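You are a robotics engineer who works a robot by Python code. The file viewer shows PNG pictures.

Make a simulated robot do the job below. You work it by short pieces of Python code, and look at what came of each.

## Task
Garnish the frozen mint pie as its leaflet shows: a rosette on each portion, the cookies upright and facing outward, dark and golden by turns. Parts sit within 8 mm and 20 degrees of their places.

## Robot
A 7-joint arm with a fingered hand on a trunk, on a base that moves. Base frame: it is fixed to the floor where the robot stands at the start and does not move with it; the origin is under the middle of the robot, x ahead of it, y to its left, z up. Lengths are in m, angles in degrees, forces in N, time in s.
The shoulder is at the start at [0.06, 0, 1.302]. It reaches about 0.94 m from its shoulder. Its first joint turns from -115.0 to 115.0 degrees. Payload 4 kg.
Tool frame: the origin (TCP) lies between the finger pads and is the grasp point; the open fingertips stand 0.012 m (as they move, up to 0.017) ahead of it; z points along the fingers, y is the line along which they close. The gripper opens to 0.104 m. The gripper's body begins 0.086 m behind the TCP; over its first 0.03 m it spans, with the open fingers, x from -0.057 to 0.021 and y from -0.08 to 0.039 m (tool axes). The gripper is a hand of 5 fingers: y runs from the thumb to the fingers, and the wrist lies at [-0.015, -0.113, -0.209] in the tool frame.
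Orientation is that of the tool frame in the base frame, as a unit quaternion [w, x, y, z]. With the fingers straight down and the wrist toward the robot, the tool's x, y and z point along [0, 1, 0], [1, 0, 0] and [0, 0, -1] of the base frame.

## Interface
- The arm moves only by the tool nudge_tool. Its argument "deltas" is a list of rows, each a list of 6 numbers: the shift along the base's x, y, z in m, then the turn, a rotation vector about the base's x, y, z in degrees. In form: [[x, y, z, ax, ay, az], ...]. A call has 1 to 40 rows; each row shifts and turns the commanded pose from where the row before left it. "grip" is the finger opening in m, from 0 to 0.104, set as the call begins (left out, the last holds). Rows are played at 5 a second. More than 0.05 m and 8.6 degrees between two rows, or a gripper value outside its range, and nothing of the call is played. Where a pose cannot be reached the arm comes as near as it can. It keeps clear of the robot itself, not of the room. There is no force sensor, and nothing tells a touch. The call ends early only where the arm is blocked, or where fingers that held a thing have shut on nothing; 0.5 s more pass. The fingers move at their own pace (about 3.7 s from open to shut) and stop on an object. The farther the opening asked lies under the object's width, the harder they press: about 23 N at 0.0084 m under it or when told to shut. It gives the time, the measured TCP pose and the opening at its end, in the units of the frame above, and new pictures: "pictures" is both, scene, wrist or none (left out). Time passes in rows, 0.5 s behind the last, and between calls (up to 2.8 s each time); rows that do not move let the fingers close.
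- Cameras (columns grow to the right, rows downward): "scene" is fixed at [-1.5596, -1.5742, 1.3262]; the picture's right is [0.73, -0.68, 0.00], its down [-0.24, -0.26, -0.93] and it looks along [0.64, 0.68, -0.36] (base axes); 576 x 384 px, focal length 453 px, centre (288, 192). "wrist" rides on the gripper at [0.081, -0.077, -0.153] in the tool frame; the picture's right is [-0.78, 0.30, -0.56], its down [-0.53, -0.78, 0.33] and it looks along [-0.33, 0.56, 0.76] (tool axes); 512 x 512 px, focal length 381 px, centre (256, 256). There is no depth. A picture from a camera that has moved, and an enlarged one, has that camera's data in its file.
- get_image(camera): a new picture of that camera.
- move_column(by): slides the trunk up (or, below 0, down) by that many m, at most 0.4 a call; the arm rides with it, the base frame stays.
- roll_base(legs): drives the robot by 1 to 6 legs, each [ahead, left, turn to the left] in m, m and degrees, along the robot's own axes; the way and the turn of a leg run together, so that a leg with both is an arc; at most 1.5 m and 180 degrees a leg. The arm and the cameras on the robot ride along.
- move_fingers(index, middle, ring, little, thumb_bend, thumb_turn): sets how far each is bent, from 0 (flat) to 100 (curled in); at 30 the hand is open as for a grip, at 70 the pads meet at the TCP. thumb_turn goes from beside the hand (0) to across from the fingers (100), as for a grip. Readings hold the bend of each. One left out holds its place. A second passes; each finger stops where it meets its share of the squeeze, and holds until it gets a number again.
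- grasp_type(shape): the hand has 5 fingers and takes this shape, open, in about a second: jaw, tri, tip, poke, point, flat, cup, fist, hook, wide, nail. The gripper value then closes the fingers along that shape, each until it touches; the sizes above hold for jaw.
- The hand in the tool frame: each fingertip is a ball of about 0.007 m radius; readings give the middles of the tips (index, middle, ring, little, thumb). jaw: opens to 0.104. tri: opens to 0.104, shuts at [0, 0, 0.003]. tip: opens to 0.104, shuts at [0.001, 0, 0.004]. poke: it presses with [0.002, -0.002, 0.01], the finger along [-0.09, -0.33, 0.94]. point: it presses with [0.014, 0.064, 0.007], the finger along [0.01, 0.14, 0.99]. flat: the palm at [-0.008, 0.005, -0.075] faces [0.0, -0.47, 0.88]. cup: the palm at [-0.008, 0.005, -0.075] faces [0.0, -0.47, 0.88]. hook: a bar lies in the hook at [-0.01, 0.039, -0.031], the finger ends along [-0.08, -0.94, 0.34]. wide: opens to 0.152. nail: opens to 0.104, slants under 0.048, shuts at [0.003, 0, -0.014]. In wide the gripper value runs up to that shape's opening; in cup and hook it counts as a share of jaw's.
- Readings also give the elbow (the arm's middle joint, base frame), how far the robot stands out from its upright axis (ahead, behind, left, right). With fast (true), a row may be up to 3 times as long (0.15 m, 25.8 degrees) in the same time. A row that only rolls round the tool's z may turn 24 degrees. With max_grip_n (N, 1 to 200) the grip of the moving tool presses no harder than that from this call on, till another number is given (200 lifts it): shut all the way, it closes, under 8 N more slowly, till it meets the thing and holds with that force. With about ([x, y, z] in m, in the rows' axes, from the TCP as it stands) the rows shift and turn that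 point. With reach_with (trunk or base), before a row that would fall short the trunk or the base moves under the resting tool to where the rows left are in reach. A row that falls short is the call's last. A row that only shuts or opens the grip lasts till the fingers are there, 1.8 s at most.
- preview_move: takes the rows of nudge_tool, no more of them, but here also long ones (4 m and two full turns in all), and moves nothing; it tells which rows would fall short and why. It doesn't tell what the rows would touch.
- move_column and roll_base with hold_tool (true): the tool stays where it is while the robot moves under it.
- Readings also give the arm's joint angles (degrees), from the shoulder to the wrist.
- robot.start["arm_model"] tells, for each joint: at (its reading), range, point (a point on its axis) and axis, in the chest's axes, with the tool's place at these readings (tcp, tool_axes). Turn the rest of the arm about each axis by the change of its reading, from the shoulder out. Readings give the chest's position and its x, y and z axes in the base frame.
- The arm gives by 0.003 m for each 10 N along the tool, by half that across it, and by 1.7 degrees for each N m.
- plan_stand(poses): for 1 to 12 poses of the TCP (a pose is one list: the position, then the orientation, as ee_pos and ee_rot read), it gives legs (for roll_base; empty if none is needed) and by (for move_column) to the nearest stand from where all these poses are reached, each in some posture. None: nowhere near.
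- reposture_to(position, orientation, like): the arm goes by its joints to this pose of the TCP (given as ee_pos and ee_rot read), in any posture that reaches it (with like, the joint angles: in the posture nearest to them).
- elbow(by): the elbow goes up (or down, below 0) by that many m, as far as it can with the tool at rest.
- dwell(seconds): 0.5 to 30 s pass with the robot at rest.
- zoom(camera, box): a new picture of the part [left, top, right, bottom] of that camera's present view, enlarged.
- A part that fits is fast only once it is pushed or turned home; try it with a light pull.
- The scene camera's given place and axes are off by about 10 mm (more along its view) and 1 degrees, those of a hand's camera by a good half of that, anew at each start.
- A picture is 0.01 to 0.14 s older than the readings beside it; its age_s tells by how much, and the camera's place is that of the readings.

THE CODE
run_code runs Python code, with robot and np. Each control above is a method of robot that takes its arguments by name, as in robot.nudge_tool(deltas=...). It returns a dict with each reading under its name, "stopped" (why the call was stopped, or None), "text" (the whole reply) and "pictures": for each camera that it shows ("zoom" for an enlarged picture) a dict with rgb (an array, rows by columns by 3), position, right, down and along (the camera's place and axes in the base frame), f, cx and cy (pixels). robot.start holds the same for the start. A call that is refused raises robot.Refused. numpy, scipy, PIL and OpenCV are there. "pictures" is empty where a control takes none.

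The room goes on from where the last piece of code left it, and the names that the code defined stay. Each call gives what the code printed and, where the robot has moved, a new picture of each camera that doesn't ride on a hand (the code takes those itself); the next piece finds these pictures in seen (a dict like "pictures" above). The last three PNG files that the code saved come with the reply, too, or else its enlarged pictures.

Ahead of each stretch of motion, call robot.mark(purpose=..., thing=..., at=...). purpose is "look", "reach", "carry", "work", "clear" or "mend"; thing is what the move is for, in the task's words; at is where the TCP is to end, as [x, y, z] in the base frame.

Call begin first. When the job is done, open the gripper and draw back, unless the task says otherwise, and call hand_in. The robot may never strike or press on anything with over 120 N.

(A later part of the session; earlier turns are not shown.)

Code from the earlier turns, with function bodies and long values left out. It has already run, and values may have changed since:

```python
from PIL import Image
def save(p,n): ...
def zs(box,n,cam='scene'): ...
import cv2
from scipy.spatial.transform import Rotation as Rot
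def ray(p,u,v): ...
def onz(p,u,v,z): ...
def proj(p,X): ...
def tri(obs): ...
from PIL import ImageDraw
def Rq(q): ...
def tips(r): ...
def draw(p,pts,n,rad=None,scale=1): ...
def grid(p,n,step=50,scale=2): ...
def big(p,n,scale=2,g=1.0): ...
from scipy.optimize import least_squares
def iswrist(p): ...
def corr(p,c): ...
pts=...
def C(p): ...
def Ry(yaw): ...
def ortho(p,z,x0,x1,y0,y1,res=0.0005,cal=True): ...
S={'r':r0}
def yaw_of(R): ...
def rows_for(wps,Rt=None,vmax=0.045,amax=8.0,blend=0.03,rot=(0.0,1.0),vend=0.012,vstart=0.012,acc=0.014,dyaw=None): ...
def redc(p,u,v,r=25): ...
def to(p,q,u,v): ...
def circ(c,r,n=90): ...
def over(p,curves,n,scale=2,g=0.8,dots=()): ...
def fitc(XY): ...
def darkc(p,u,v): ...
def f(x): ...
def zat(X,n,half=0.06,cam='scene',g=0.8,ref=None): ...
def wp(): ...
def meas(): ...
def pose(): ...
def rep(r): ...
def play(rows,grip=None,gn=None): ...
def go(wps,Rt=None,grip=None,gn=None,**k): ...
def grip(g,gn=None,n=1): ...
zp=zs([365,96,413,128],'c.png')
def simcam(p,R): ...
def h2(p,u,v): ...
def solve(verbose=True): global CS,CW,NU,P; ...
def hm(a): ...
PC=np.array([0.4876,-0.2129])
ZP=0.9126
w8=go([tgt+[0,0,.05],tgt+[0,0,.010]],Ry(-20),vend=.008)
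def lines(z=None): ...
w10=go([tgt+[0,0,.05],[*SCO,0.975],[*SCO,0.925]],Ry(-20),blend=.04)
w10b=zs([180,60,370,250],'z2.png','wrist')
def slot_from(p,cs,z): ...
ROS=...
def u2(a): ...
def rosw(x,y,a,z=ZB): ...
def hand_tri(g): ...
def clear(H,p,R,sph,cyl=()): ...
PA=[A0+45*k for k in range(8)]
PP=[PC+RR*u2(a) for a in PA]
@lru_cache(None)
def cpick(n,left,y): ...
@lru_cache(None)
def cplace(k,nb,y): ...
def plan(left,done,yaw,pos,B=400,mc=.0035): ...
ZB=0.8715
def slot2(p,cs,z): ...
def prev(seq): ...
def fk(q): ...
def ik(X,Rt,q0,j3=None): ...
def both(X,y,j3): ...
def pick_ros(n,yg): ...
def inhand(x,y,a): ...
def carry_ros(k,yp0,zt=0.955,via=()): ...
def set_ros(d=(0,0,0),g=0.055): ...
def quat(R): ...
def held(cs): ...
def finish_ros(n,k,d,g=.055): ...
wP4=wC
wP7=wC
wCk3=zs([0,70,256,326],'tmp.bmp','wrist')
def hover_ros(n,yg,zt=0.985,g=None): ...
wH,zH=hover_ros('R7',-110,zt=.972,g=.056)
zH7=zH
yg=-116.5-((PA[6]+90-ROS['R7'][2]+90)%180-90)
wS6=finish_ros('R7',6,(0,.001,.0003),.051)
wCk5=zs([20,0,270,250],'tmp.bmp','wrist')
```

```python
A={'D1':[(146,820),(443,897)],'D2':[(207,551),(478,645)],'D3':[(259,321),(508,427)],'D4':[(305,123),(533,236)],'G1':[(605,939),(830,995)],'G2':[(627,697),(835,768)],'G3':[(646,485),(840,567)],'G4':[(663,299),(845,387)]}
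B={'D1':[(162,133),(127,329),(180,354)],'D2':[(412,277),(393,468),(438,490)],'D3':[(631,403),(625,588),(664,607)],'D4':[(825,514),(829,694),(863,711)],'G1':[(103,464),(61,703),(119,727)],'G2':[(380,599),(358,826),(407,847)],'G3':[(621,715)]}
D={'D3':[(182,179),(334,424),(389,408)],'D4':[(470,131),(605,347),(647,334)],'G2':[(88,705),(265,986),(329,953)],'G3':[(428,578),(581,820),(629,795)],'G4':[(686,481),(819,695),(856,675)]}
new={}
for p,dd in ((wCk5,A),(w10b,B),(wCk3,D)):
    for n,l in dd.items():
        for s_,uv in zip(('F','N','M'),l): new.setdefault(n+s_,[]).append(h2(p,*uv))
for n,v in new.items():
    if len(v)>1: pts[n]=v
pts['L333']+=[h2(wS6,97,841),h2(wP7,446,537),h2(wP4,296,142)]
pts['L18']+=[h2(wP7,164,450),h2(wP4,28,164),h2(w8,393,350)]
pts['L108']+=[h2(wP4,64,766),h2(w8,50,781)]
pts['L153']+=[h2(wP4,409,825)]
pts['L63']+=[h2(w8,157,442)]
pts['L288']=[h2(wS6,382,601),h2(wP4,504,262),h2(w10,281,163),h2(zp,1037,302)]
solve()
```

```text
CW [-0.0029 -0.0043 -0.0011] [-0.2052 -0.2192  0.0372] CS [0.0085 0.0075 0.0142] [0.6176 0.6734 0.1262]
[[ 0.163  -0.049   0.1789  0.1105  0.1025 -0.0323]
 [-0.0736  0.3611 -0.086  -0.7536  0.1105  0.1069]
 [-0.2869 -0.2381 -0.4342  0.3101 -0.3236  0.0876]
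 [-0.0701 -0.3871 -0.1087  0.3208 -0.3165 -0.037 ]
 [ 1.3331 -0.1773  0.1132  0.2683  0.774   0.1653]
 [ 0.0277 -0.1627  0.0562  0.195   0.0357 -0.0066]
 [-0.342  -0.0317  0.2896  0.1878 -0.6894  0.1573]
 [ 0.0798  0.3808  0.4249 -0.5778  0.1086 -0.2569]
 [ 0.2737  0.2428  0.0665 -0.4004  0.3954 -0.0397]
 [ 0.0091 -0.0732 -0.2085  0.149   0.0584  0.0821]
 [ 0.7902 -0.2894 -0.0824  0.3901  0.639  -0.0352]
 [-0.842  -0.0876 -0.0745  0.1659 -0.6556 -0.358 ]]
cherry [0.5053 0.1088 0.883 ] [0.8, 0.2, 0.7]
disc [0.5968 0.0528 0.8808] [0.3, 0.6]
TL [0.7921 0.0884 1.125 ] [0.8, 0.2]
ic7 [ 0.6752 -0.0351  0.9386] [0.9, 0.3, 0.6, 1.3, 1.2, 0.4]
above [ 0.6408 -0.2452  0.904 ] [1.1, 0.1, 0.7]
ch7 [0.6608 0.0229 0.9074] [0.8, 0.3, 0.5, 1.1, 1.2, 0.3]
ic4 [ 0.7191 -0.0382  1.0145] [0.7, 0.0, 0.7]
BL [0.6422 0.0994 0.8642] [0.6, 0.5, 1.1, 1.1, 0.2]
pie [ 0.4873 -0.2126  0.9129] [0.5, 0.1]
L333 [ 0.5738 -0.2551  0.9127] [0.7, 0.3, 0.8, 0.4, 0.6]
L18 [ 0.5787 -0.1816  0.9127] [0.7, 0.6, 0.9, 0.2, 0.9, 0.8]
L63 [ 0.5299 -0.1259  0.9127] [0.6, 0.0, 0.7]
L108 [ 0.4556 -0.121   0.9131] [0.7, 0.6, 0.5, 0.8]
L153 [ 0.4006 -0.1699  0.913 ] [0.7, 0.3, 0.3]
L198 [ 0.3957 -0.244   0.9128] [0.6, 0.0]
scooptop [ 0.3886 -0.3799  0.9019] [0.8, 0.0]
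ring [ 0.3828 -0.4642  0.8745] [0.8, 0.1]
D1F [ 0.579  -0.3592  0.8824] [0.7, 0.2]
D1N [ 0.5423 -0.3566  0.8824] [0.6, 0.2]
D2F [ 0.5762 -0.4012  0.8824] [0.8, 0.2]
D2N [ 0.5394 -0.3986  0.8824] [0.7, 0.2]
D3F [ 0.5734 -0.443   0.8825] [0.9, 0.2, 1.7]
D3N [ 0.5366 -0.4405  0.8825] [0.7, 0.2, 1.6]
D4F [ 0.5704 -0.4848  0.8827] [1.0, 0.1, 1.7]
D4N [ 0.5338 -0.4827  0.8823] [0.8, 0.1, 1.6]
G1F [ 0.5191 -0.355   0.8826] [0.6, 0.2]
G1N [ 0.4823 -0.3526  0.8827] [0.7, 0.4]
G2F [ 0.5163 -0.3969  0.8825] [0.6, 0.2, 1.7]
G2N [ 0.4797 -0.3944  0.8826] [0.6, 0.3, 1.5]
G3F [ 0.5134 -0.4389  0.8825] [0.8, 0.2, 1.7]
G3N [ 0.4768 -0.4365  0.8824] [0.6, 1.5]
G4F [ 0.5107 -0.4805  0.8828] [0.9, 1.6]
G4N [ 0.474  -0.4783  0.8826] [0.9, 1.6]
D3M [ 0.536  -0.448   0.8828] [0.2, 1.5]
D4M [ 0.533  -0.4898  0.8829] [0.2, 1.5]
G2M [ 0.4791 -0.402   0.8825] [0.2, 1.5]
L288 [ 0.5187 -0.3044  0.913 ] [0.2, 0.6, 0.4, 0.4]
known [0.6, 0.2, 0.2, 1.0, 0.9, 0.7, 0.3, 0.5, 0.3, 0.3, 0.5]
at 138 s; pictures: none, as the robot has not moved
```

```python
AR=-3.75
CK={n:(P[n+'F'][:2]+P[n+'N'][:2])/2-0.00372*u2(AR+90) for n in A}
print(CK)
def ckw(c,a,R=.0175,t=.0055,tilt=0,n=60):
    d=np.r_[u2(a),0]; nn=np.r_[u2(a+90),0]; up=np.array([0,0,1.]); tl=np.radians(tilt)
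    up,nn=up*np.cos(tl)+nn*np.sin(tl),nn*np.cos(tl)-up*np.sin(tl)
    th=np.linspace(0,2*np.pi,n)[:,None]
    return [np.array(c)+s*t/2*nn+R*(np.cos(th)*d+np.sin(th)*up) for s in (1,-1)]
over(wCk5,sum([ckw([*CK[n],.890],AR) for n in CK],[]),'a.png',g=.7)
over(w10b,sum([ckw([*CK[n],.890],AR) for n in CK],[]),'b.png',g=.7)
# slot wall profile of a rosette (picture zH7): far wall plane
x,y,a=0.353,-0.4383,179.5
def onplane(p,u,v,X0,n):
    o,d=ray(C(p),u,v); return o+d*((np.array(X0)-o)@n)/(d@n)
n=np.r_[u2(a+90),0]; X0=np.array([x,y,ZB])+.00375*n
for u,v in [(336,454),(380,481),(440,497),(520,509),(600,515),(700,510),(455,452),(667,488)]:
    X=onplane(zH7,u/2,v/2,X0,n)-X0; print(round(1000*X[:2]@u2(a),1),round(1000*X[2],1))
X0=np.array([x,y,ZB])-.00375*n
for u,v in [(329,559),(455,559),(676,590)]:
    X=onplane(zH7,u/2,v/2,X0,n)-X0; print(round(1000*X[:2]@u2(a),1),round(1000*X[2],1))
```

```text
{'D1': array([ 0.5604, -0.3616]), 'D2': array([ 0.5575, -0.4036]), 'D3': array([ 0.5547, -0.4455]), 'D4': array([ 0.5519, -0.4874]), 'G1': array([ 0.5005, -0.3575]), 'G2': array([ 0.4977, -0.3994]), 'G3': array([ 0.4949, -0.4414]), 'G4': array([ 0.4921, -0.4831])}
-16.3 16.1
-9.3 9.5
-2.8 7.0
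4.5 6.8
10.7 8.8
15.8 15.6
-9.8 22.3
9.1 21.2
-16.2 16.0
-9.1 22.0
10.1 21.3
at 138 s; pictures: a.png, b.png
```

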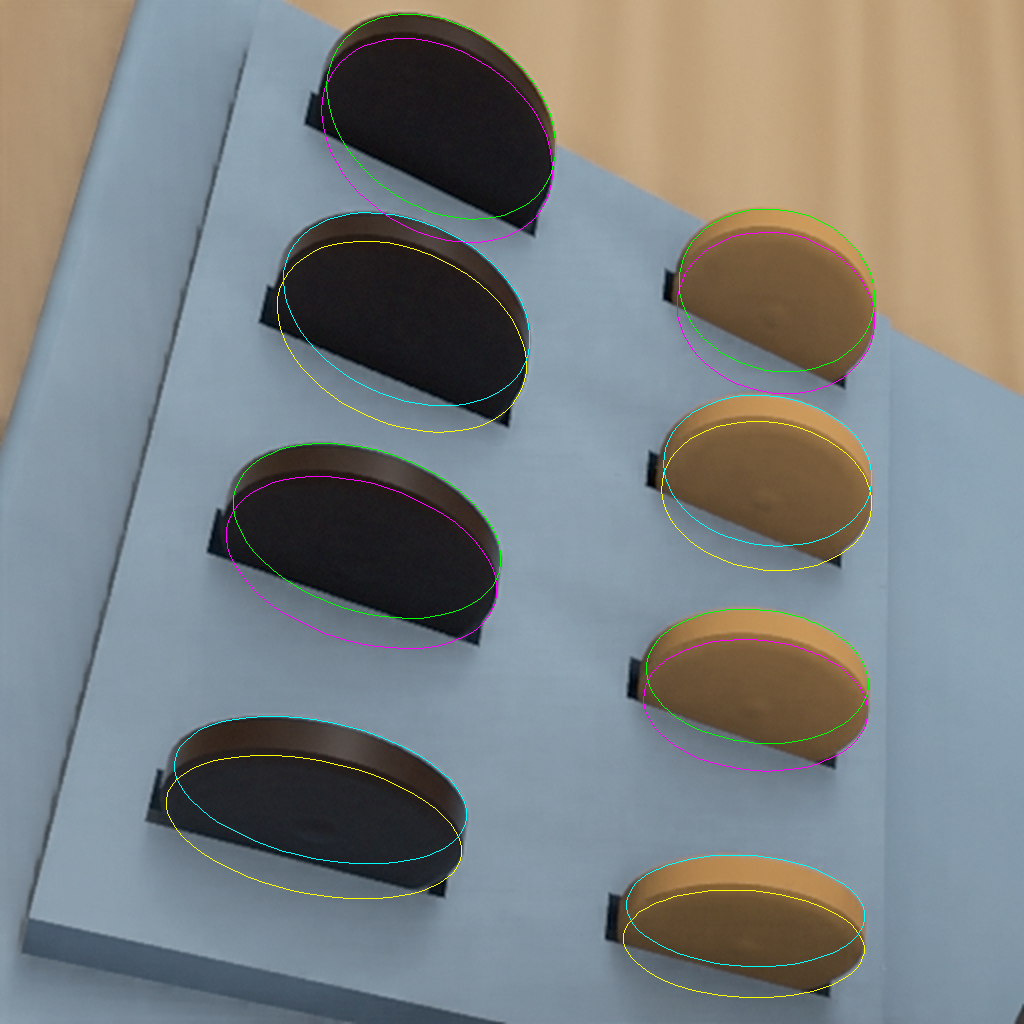

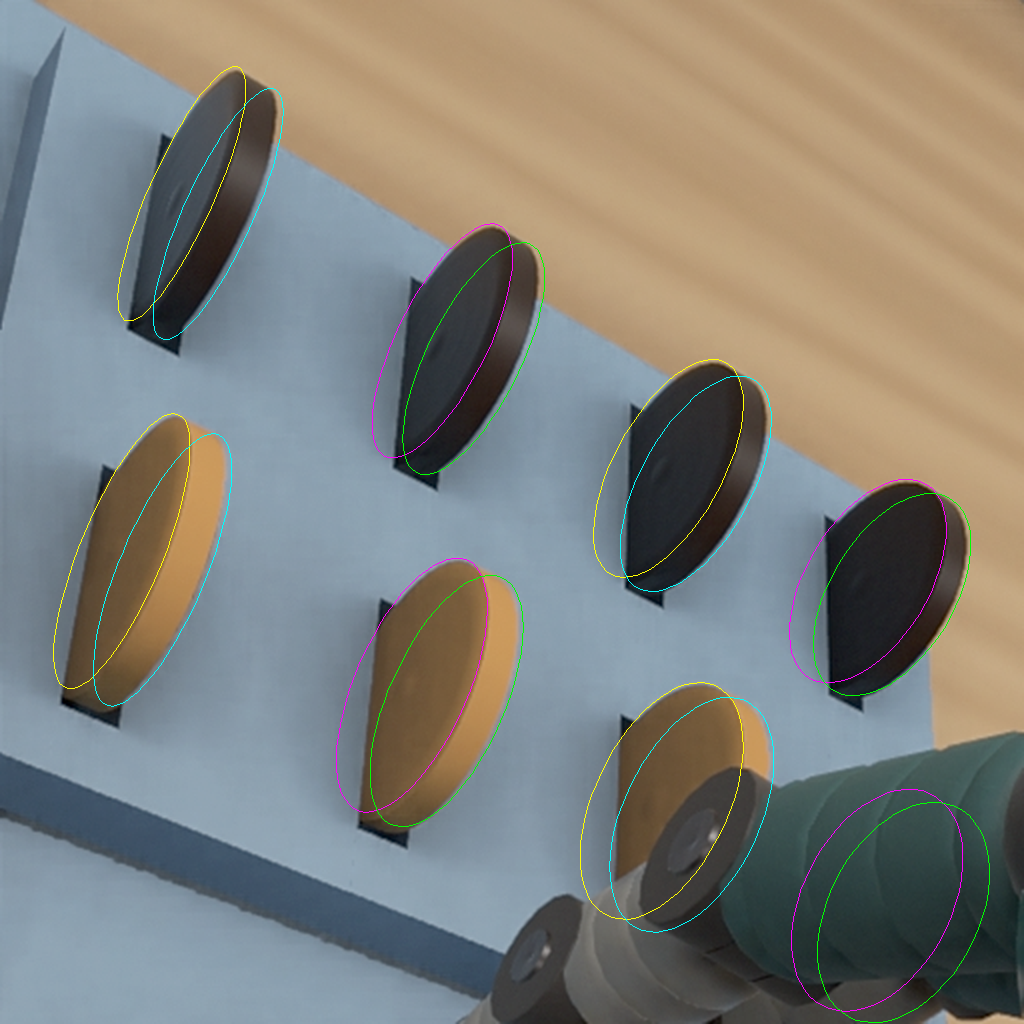

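```python
ZC=0.889; RC=.0178; TC=.0052; ZG=0.9015
def ckm(c,a,tilt=0): return ckw(c,a,RC,TC,tilt)
def hover_ck(n,zl,zt=None,g=0.018):
    p=pose()[0]; c=CK[n]
    wU=go([[p[0],p[1],zl]],pose()[1],vend=.03,vstart=.008,acc=.01); S['wU']=wU
    robot.mark(purpose='reach',thing=('golden' if n[0]=='G' else 'dark')+' cookie',at=[*map(float,c),ZG])
    zt=zt or zl
    via=[] if p[1]<-.26 else [[(p[0]+c[0])/2,-.31,zt]]
    w=go(via+[[*c,zt-.012],[*c,0.927]],Ry(AR-90),grip=g,blend=.035,rot=(0,0.85),vend=.008)
    z=zat([*c,.893],None,half=.04,cam='wrist',ref=w); over(z,ckm([*c,ZC],AR),'h.png',g=.7)
    return w,z
wH,zH=hover_ck('G4',.965)
zat([*PC,.93],'s.png',half=.085); zat([*CK['G4'],.92],'t.png',half=.05);
```

```text
3 rows t 140.1 pos [ 0.4858 -0.2877  0.9639] err mm [ 0.7 -0.5 -1.1] yaw -115.5 z-axis [ 0. -0. -1.] w 0.0515 stopped None
  tips [0.0085, 0.0329, 0.0041] [-0.0091, 0.0328, 0.0037] [0.0, -0.0332, 0.0031] joints [-20.9, 92.0, -71.0, 86.8, 55.0, 50.7, 67.5]
9 rows t 143.3 pos [ 0.4929 -0.4828  0.9282] err mm [0.8 0.3 1.2] yaw -93.9 z-axis [ 0.0001  0.002  -1.    ] w 0.0184 stopped None
  tips [0.0085, 0.0165, 0.0034] [-0.009, 0.0161, 0.0032] [-0.0004, -0.0153, 0.0031] joints [10.2, 92.5, -63.6, 66.6, 60.0, 31.1, 33.3]
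at 143 s; pictures: scene, h.png, s.png, t.png
```

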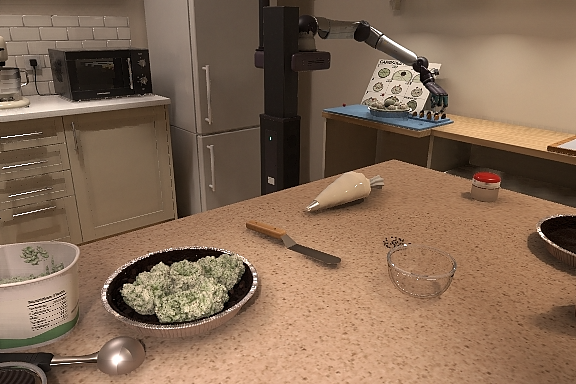

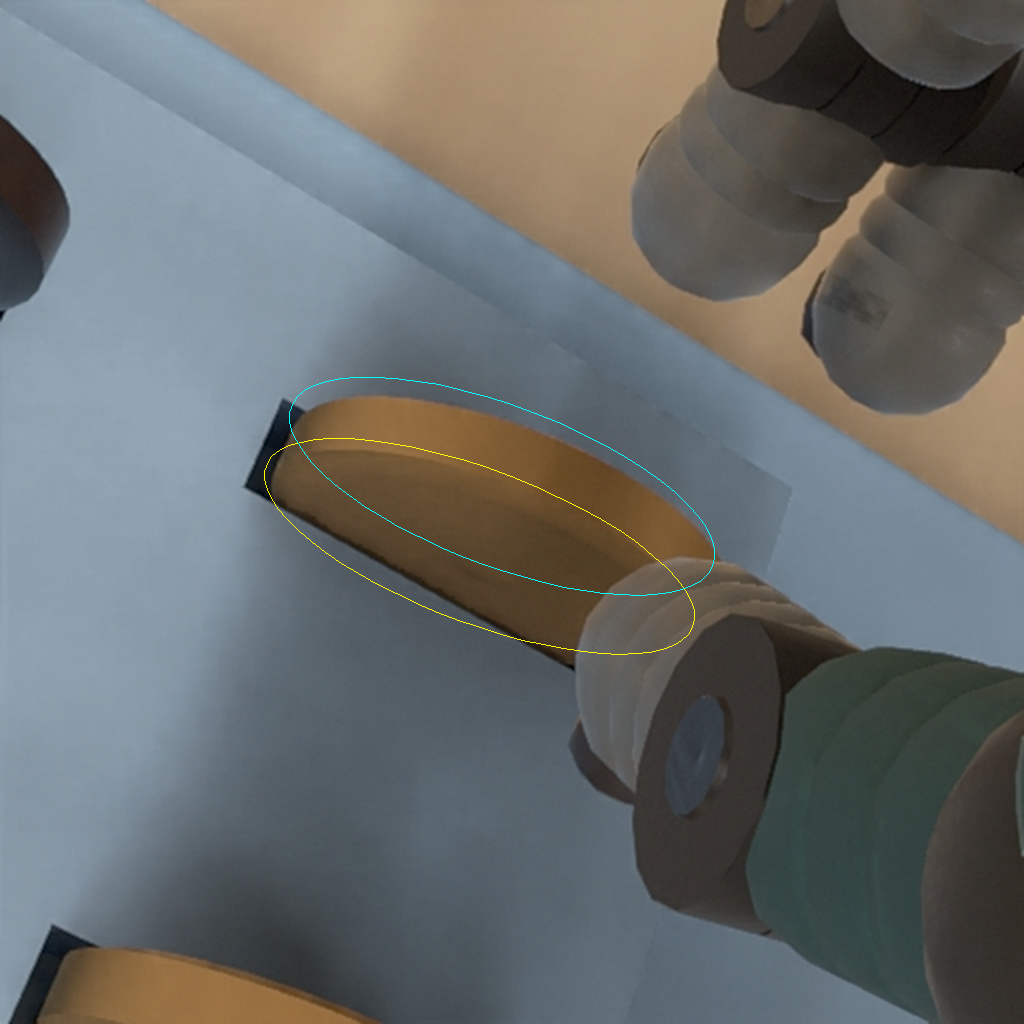

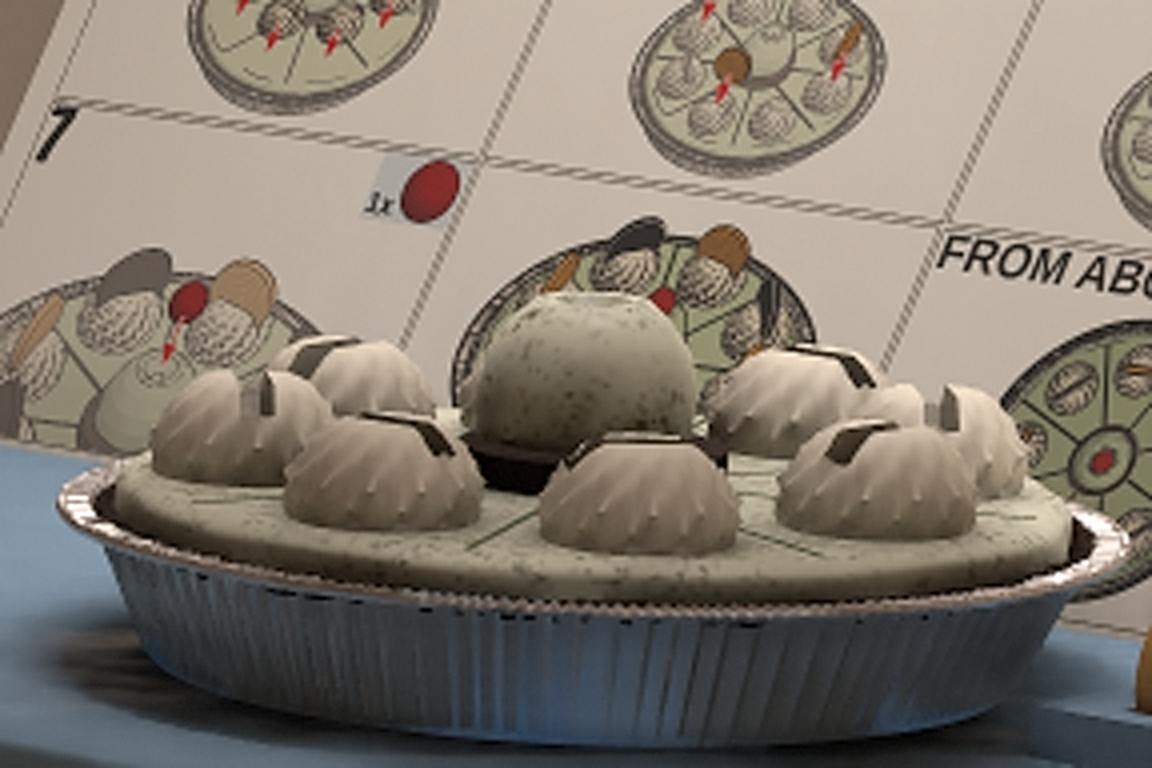

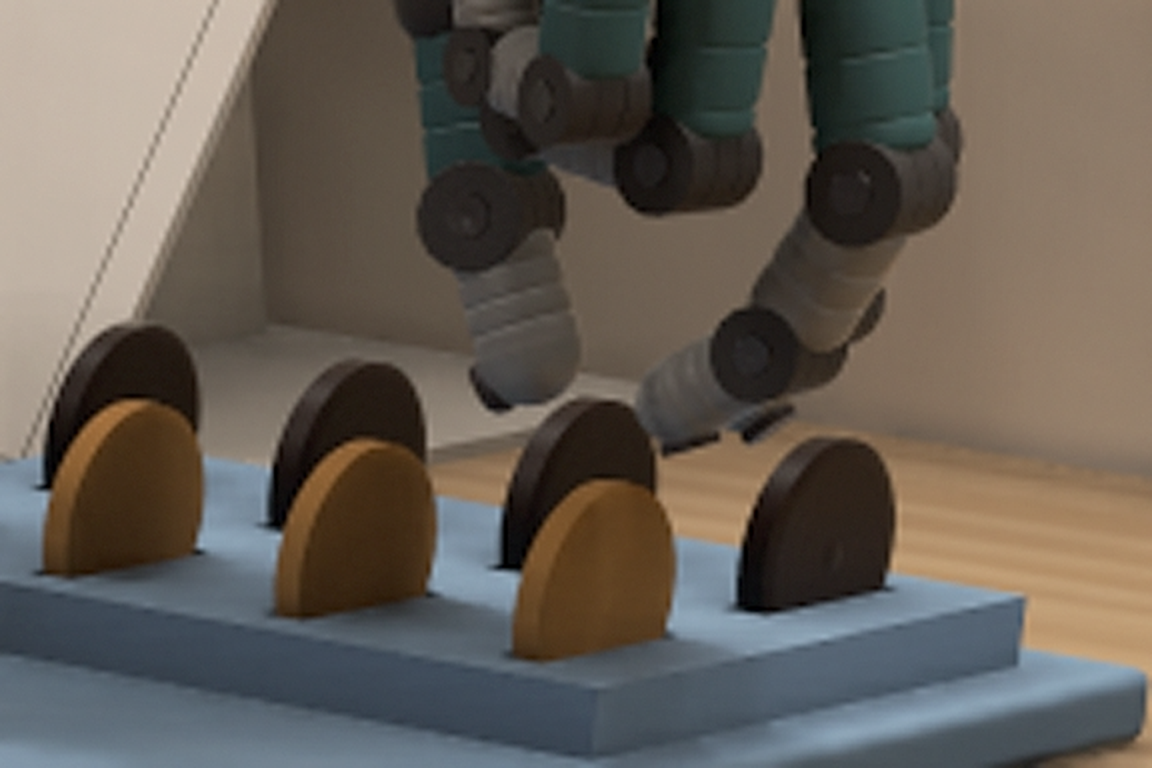

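```python
def pick_ck(n,d=(0,0),zg=None):
    c=CK[n]+np.array(d); zg=zg or ZG; R=pose()[1]
    go([[*c,.918],[*c,zg]],R,vend=.006,vmax=.011,blend=.005)
    assert abs(meas()[0][2]-zg)<0.0025
    grip(0.0,8)
    S['zg']=meas()[0][2]; S['pg']=meas()[0]
    robot.mark(purpose='carry',thing=('golden' if n[0]=='G' else 'dark')+' cookie',at=[*map(float,PP[S['k']]),.949])
    w=go([[*c,zg+.028]],R,vstart=.005,acc=.005,vend=.02)
    p=meas()[0]; S['zG']=z=zat(p-[0,0,.01],None,half=.035,cam='wrist',ref=w)
    cc=[p[0],p[1],p[2]-(S['zg']-ZC)]
    over(z,ckm(cc,AR),'h.png',g=.7); S['sG']=s=zat(p,None,half=.04); over(s,ckm(cc,AR),'s.png')
    return w,z
S['k']=6
wG,zG=pick_ck('G4',(-.0014,.0008),.901)
```

```text
3 rows t 144.4 pos [ 0.491  -0.4817  0.9015] err mm [0.3 0.6 0.5] yaw -93.9 z-axis [ 0. -0. -1.] w 0.0184 stopped None
  tips [0.0085, 0.0165, 0.0034] [-0.009, 0.0161, 0.0032] [-0.0004, -0.0153, 0.0031] joints [10.9, 95.3, -62.7, 64.9, 60.2, 29.5, 34.9]
1 rows t 146.0 pos [ 0.4913 -0.4818  0.9014] err mm [0.6 0.5 0.4] yaw -93.8 z-axis [ 0. -0. -1.] w 0.0036 stopped None
  tips [0.0075, 0.0076, 0.004] [-0.0074, 0.0065, 0.0039] [0.0003, -0.01, 0.0019] joints [10.9, 95.3, -62.7, 64.8, 60.2, 29.5, 35.0]
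3 rows t 147.2 pos [ 0.4908 -0.4812  0.929 ] err mm [0.1 1.1 0. ] yaw -93.8 z-axis [ 0. -0. -1.] w 0.0038 stopped None
  tips [0.0075, 0.0076, 0.004] [-0.0094, 0.0063, 0.0039] [0.0003, -0.01, 0.0019] joints [10.0, 91.8, -62.8, 67.5, 59.3, 30.4, 33.2]
at 147 s; pictures: scene, h.png, s.png
```

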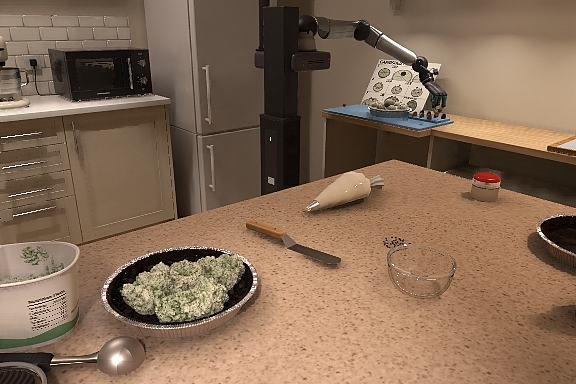

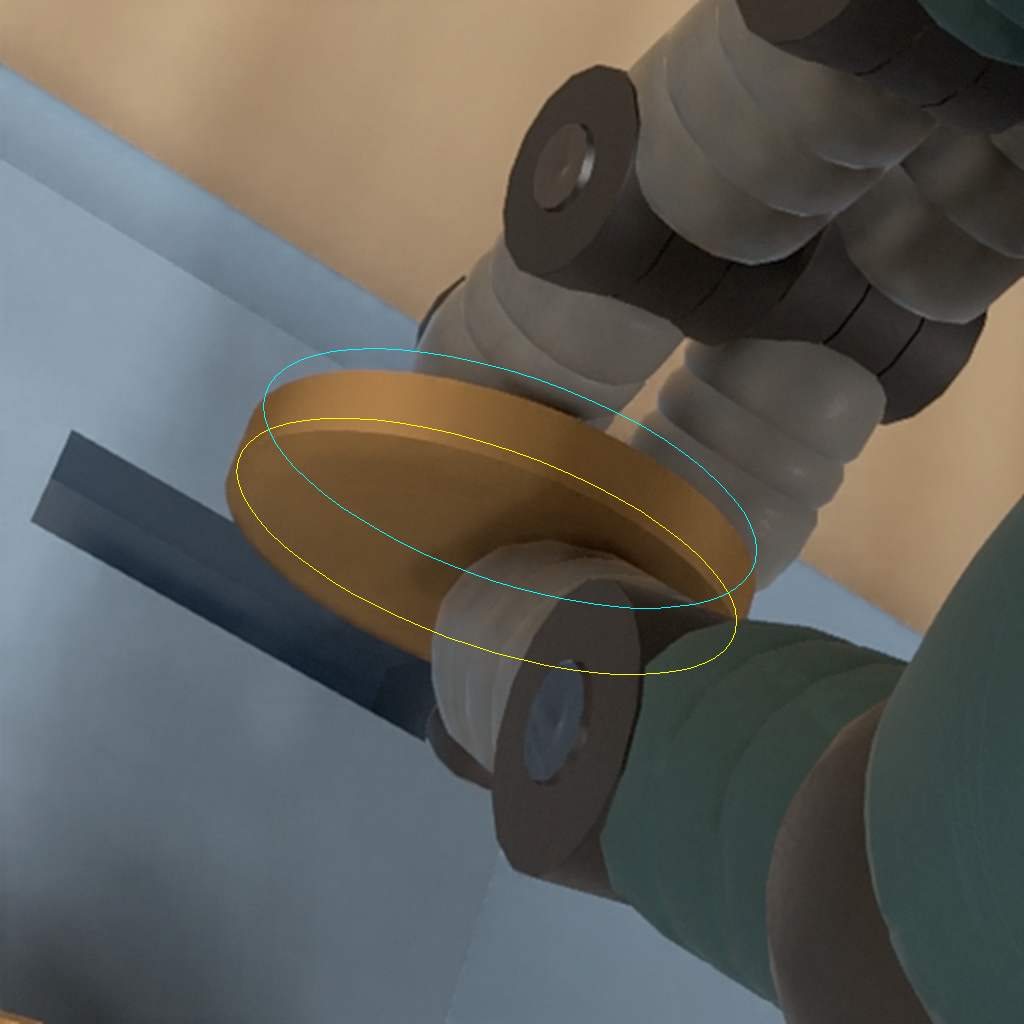

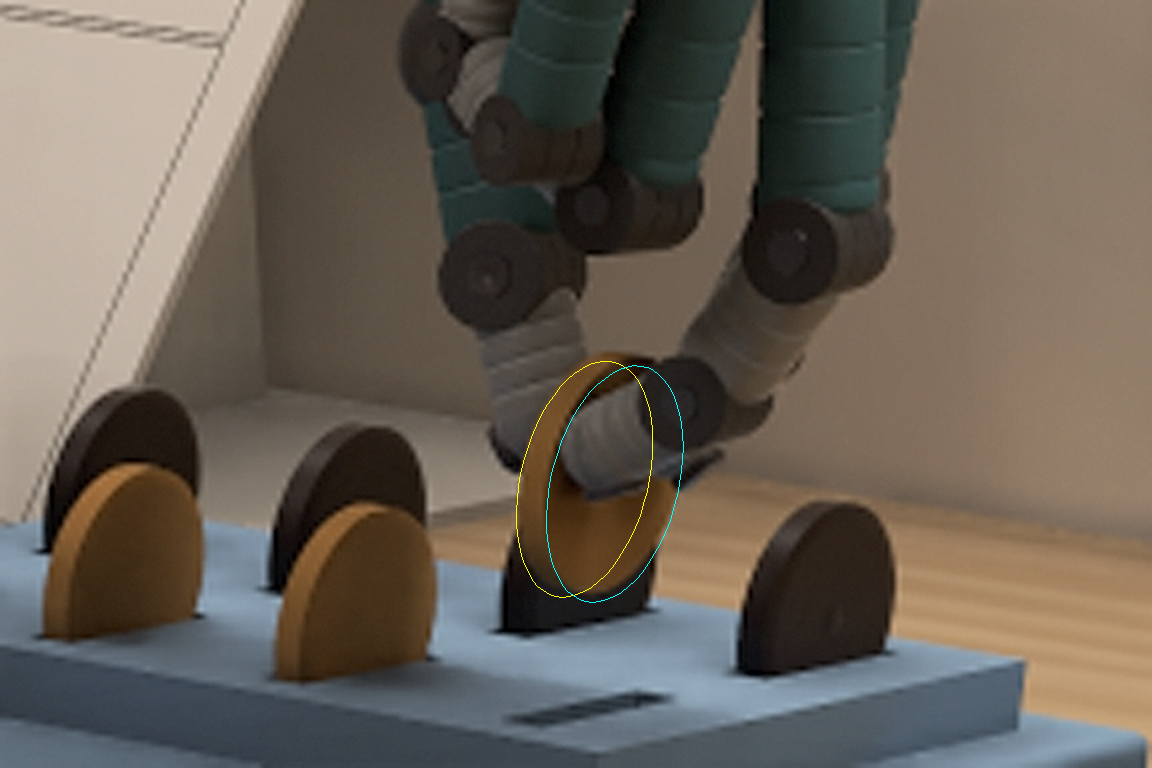

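```python
from scipy.ndimage import map_coordinates
def edge_search(img,uv,nrm,rng):
    s=np.arange(-rng,rng+.01,.25); out=[];st=[]
    for p,n in zip(uv,nrm):
        xy=p[None]+s[:,None]*n[None]-.5; t=np.array([-n[1],n[0]])
        pr=sum(np.stack([map_coordinates(img[...,c],[xy[:,1]+k*t[1],xy[:,0]+k*t[0]],order=1,mode='nearest') for c in range(3)],1) for k in (-1.5,0,1.5))/3
        g=np.linalg.norm(np.gradient(pr,axis=0),axis=1); g=np.convolve(g,np.ones(5)/5,'same')*np.exp(-.5*(s/rng)**2); i=np.argmax(g)
        out.append(p+s[i]*n); st.append(g[i])
    return np.array(out),np.array(st)
def prep(p): return cv2.GaussianBlur((p['rgb']/255.)**.5,(0,0),1.0)
def ck_tool(x,side,th):
    # x: centre (tool), yaw, tilt (deg), R, t ; th from tool +x toward tool -z (up)
    Rr=Rot.from_euler('zx',[x[3],x[4]],degrees=True).as_matrix(); th=np.radians(th)
    L=np.stack([x[5]*np.cos(th),side*x[6]/2*np.ones_like(th),-x[5]*np.sin(th)],1)
    return x[:3]+L@Rr.T
def fit_ck(z,zc,x0=None,name='f.png',sz=.0007):
    p,R=meas(); q=C(z); img=prep(z)
    x=np.array([0,-.0012,zc,0,0,.018,.005]) if x0 is None else np.array(x0)
    th=np.r_[np.arange(-78,135,4.),np.arange(-25,135,4.)]; sd=np.r_[-np.ones(len(np.arange(-78,135,4.))),np.ones(len(np.arange(-25,135,4.)))]
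    pj=lambda x,d=0:proj(q,p+ck_tool(x,sd,th+d)@R.T)
    for rng in (11,7,4,2.5):
        uv=pj(x); t=pj(x,.5)-uv; t/=np.linalg.norm(t,axis=1)[:,None]; n=np.c_[-t[:,1],t[:,0]]
        e,st=edge_search(img,uv,n,rng)
        f=lambda x:np.r_[((pj(x)-e)*n).sum(1)/1.0,(x[2]-zc)/sz*3,(x[5]-.018)/.0003,(x[6]-.005)/.0003]
        s=least_squares(f,x,x_scale=[.001,.001,.001,1,1,.001,.001],loss='cauchy',f_scale=max(.7,rng/4)); x=s.x
    print('cookie in hand mm',np.round(x[:3]*1000,2),'yaw %.1f tilt %.1f R %.2f t %.2f'%(x[3],x[4],x[5]*1000,x[6]*1000),'med res',np.round(np.median(np.abs(s.fun)),2))
    a=np.arange(0,361,6.)
    over(z,[p+ck_tool(x,s_,a)@R.T for s_ in (-1,1)],name,g=.6)
    im=Image.open(name);d=ImageDraw.Draw(im)
    for u,v in e*2: d.ellipse([u-1.5,v-1.5,u+1.5,v+1.5],fill=(255,0,0))
    im.save(name); return x
xk=fit_ck(zG,0.0118,sz=.003); xk=fit_ck(zG,0.0118)
p,R=meas(); a=np.arange(0,361,6.); over(S['sG'],[p+ck_tool(xk,s_,a)@R.T for s_ in (-1,1)],'s.png')
SL={}
over(S['wU'],sum([rosw(*PP[k],PA[k]+90,ZP) for k in range(8)],[]),'u.png')
```

```text
cookie in hand mm [ 0.21 -2.11 11.71] yaw 0.8 tilt 1.1 R 18.12 t 4.49 med res 0.05
cookie in hand mm [ 0.16 -2.08 11.79] yaw 0.8 tilt 1.1 R 18.14 t 4.49 med res 0.05
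at 147 s; pictures: f.png, s.png, u.png
```

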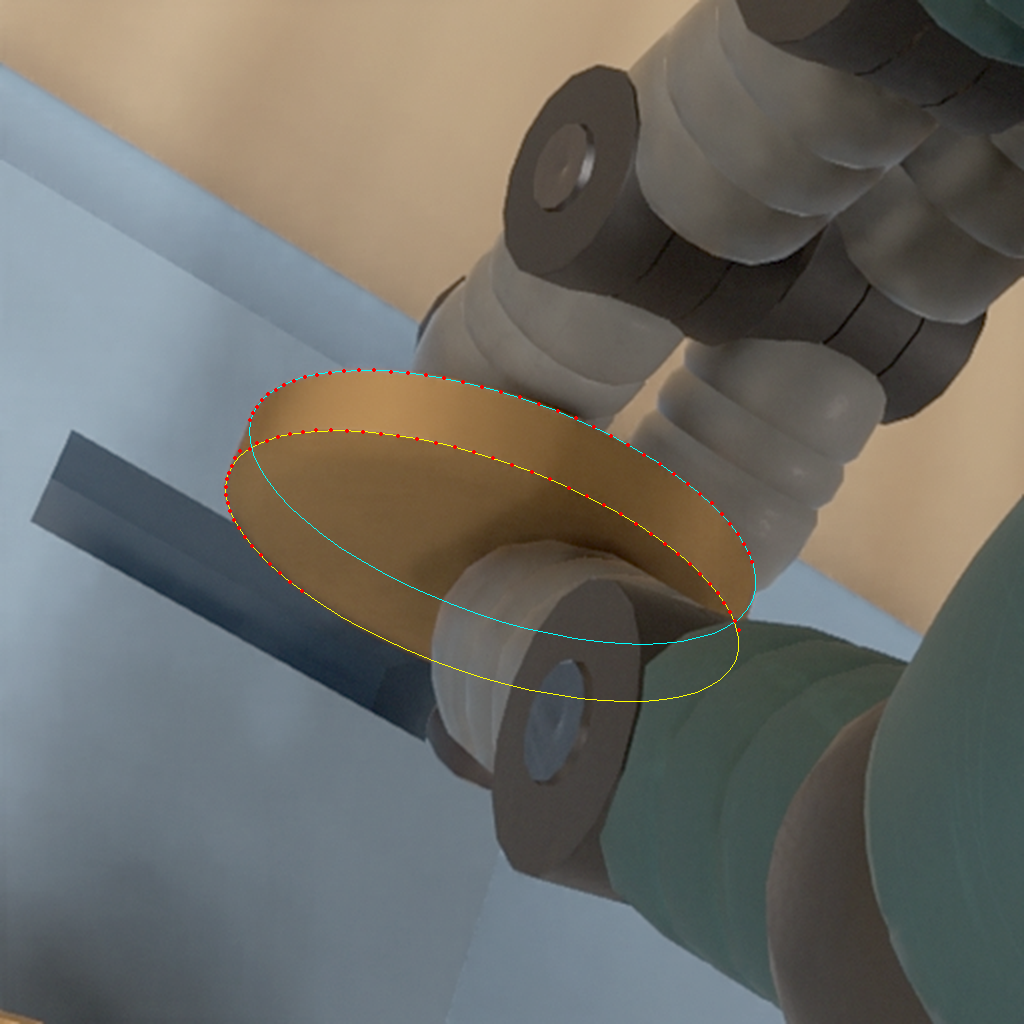

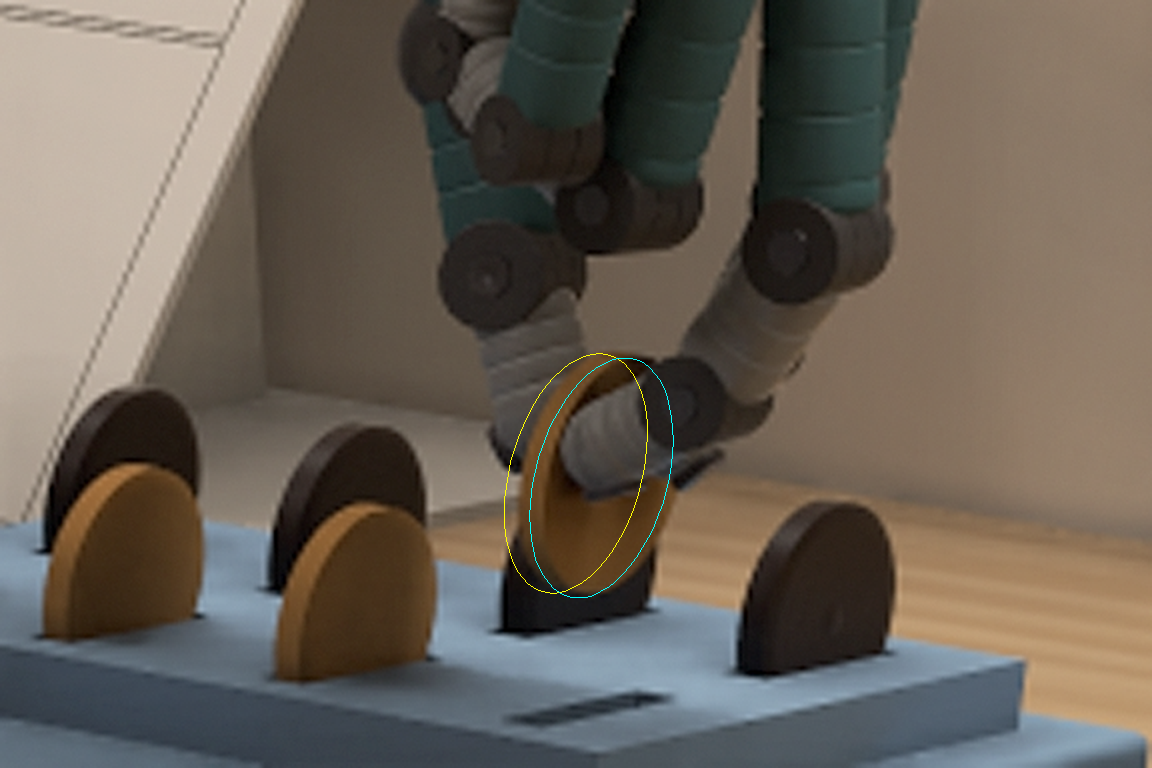

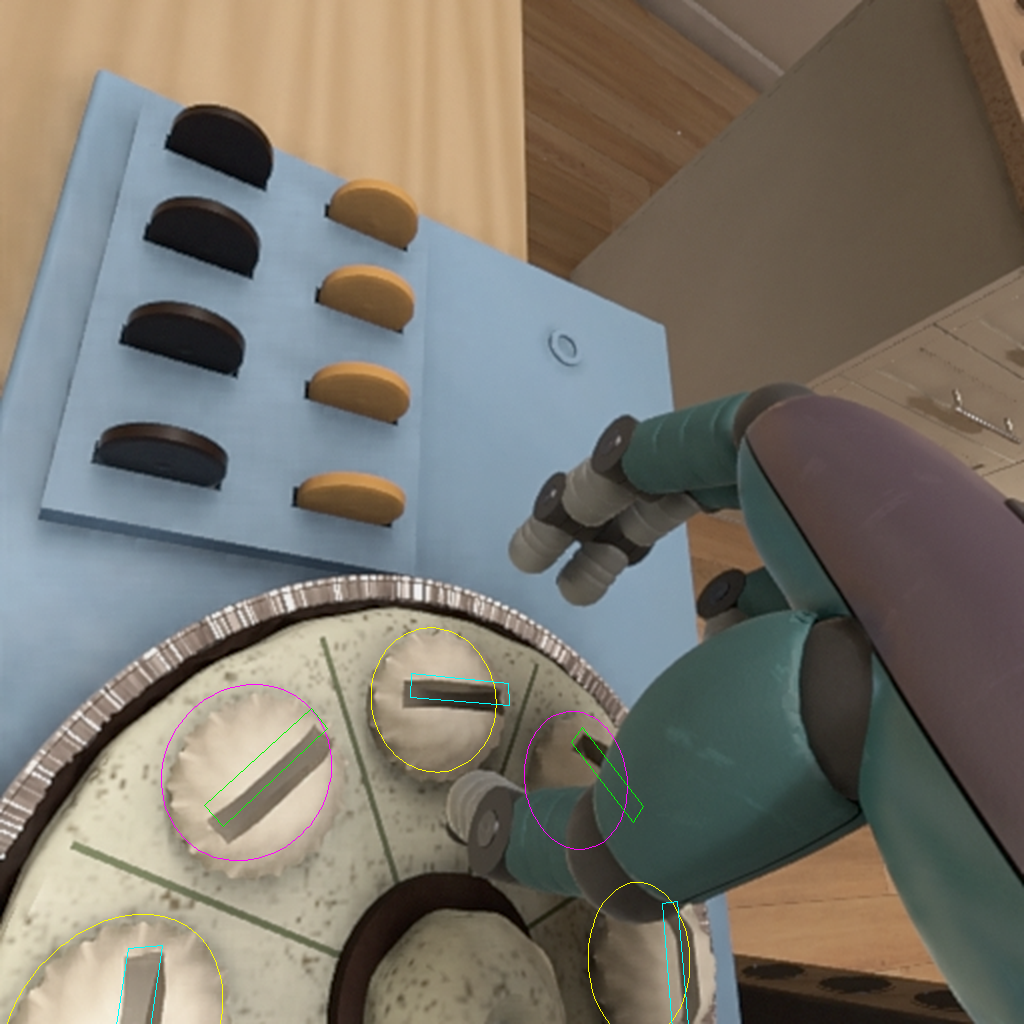

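```python
SL={k:[*PP[k],PA[k]+90] for k in range(8)}
SL[6]=slot2(wS6,[(478,648),(479,681),(584,663),(586,690)],ZP+.0155)
ZR=ZP
def slot_pts(x,side,s,z0):
    # x: cx,cy,angle of tool +x ; s along, side across (tool y sign)
    d=u2(x[2]); n=u2(x[2]-90); s=np.array(s); h=np.interp(np.abs(s),[0,.0095,.0162],[.0217,.0217,.0157])
    return np.c_[x[:2]+s[:,None]*d+np.array(side)[:,None]*x[3]*n,z0+h]
def fit_slot(z,k,name='g.png',z0=None,smin=-.004,rngs=(14,9,5,3),x0=None):
    p,R=meas(); q=C(z); img=prep(z); z0=z0 or ZR
    ax=yaw_of(R)+90; a=ax+((SL[k][2]-ax+90)%180-90)
    x=np.array([SL[k][0],SL[k][1],a,.00375]) if x0 is None else np.array(x0); a0=x[2]
    s1=np.arange(smin,.0151,.001); s=np.r_[s1,s1,np.full(7,.0162)]; sd=np.r_[-np.ones(len(s1)),np.ones(len(s1)),np.linspace(-.7,.7,7)]
    ds=np.r_[np.full(2*len(s1),1e-4),np.zeros(7)]; dd=np.r_[np.zeros(2*len(s1)),np.full(7,.02)]
    pj=lambda x,d=0:proj(q,slot_pts(x,sd+d*dd,s+d*ds,z0))
    # coarse search of the shift by edge strength
    gx=np.linalg.norm(np.gradient(img,axis=1),axis=2); gy=np.linalg.norm(np.gradient(img,axis=0),axis=2); G=np.sqrt(np.hypot(gx,gy))
    G=cv2.GaussianBlur(G,(0,0),1); best=(-1,x)
    for dx in np.arange(-.0036,.0037,.0003):
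        for dy in np.arange(-.0036,.0037,.0003):
            xx=x+[dx,dy,0,0]; uv=pj(xx)-.5; sc=map_coordinates(G,[uv[:,1],uv[:,0]],order=1).mean()
            if sc>best[0]: best=(sc,xx)
    x=best[1]
    for rng in (6,4,3):
        uv=pj(x); t=pj(x,1)-uv; t/=np.linalg.norm(t,axis=1)[:,None]; n=np.c_[-t[:,1],t[:,0]]
        e,st=edge_search(img,uv,n,rng)
        f=lambda x:np.r_[((pj(x)-e)*n).sum(1),(x[2]-a0)/1.5,(x[3]-.00375)/.00005]
        sol=least_squares(f,x,x_scale=[.001,.001,1,.001],loss='cauchy',f_scale=1.); x=sol.x
    print('slot',x[:2],'angle %.1f (tool x %.1f) half %.2f'%(x[2],ax,x[3]*1000),'med res',np.round(np.median(np.abs(sol.fun)),2),'from place mm',np.round(1000*(x[:2]-PP[k]),1))
    ss=[-.0162,-.0095,.0095,.0162]
    over(z,[slot_pts(x,[-1]*4+[1]*4+[-1],ss+ss[::-1]+ss[:1],z0)]+[p+ck_tool(S['xk'],s_,np.arange(0,361,6.))@R.T for s_ in (-1,1)],name,g=.7)
    im=Image.open(name);d=ImageDraw.Draw(im)
    for u,v in e*2: d.ellipse([u-1.5,v-1.5,u+1.5,v+1.5],fill=(255,0,0))
    im.save(name)
    xk=S['xk']; bot=p+R@ck_tool(xk,0,np.array([-90.]))[0]; cen=p+R@xk[:3]
    dv=R@(ck_tool(xk,0,np.array([0.]))[0]-xk[:3]); da=(x[2]-np.degrees(np.arctan2(dv[1],dv[0]))+90)%180-90
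    d=x[:2]-bot[:2]; print('shift needed mm: along %.2f across(tool y) %.2f  turn %.1f  gap %.1f'%(1000*d@u2(x[2]),1000*d@u2(x[2]-90),da,1000*(bot[2]-z0-.0217)))
    S['corr']=(d,da); S['xs']=x; return x
def carry_ck(k,yp0,zt=.975,via=()):
    xk=S['xk']; Rk=Rot.from_euler('zx',[xk[3],xk[4]],degrees=True).as_matrix()
    yp=yp0+((SL[k][2]-90-yp0+90)%180-90); Rt=Ry(yp)@Rk.T
    t=np.array([SL[k][0],SL[k][1],ZR+.0217+.0045+.018])-Rt@xk[:3]; p=pose()[0]; print('yaw',yp,t)
    robot.mark(purpose='carry',thing=S['thing'],at=(t-[0,0,.02]).tolist())
    w=go([[p[0],p[1],zt-.008],*via,[t[0],t[1],max(zt,t[2]+.012)],t],Rt,vend=.006,vmax=.04,acc=.011,rot=(0.03,0.9),blend=.03)
    return look_slot(k,w)
def look_slot(k,w=None,**kw):
    p=meas()[0]; S['zI']=z=zat(p-[0,0,.02],None,half=.035,cam='wrist',ref=w)
    S['xk']=fit_ck(z,S['xk'][2],S['xk'],name='tmp.bmp')
    fit_slot(z,k,**kw); S['sI']=s=zat(p-[0,0,.02],None,half=.04); p,R=meas(); ss=[-.0162,-.0095,.0095,.0162]
    over(s,[slot_pts(S['xs'],[-1]*4+[1]*4+[-1],ss+ss[::-1]+ss[:1],ZR)]+[p+ck_tool(S['xk'],s_,np.arange(0,361,6.))@R.T for s_ in (-1,1)],'s.png')
S['xk']=xk; S['thing']='golden cookie'
carry_ck(6,-93)
```

```text
slot [ 0.4858 -0.2864] 176.6 [0.0314 0.0072]
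yaw -93.36629751140185 [ 0.4856 -0.2883  0.9686]
11 rows t 150.7 pos [ 0.4855 -0.2875  0.9694] err mm [-0.1  0.8  0.8] yaw -92.5 z-axis [-0.0003 -0.014  -0.9999] w 0.0038 stopped None
  tips [0.0075, 0.0076, 0.004] [-0.0094, 0.0063, 0.0039] [0.0003, -0.01, 0.0019] joints [-21.0, 83.6, -62.5, 96.7, 60.8, 28.1, 38.4]
cookie in hand mm [ 0.22 -0.28 11.8 ] yaw 0.0 tilt -1.4 R 17.55 t 6.33 med res 0.5
slot [ 0.4843 -0.2852] angle -4.2 (tool x -2.5) half 3.68 med res 0.31 from place mm [1.3 1.3]
shift needed mm: along -1.60 across(tool y) -2.78  turn -1.7  gap 5.8
at 151 s; pictures: scene, g.png, s.png
```

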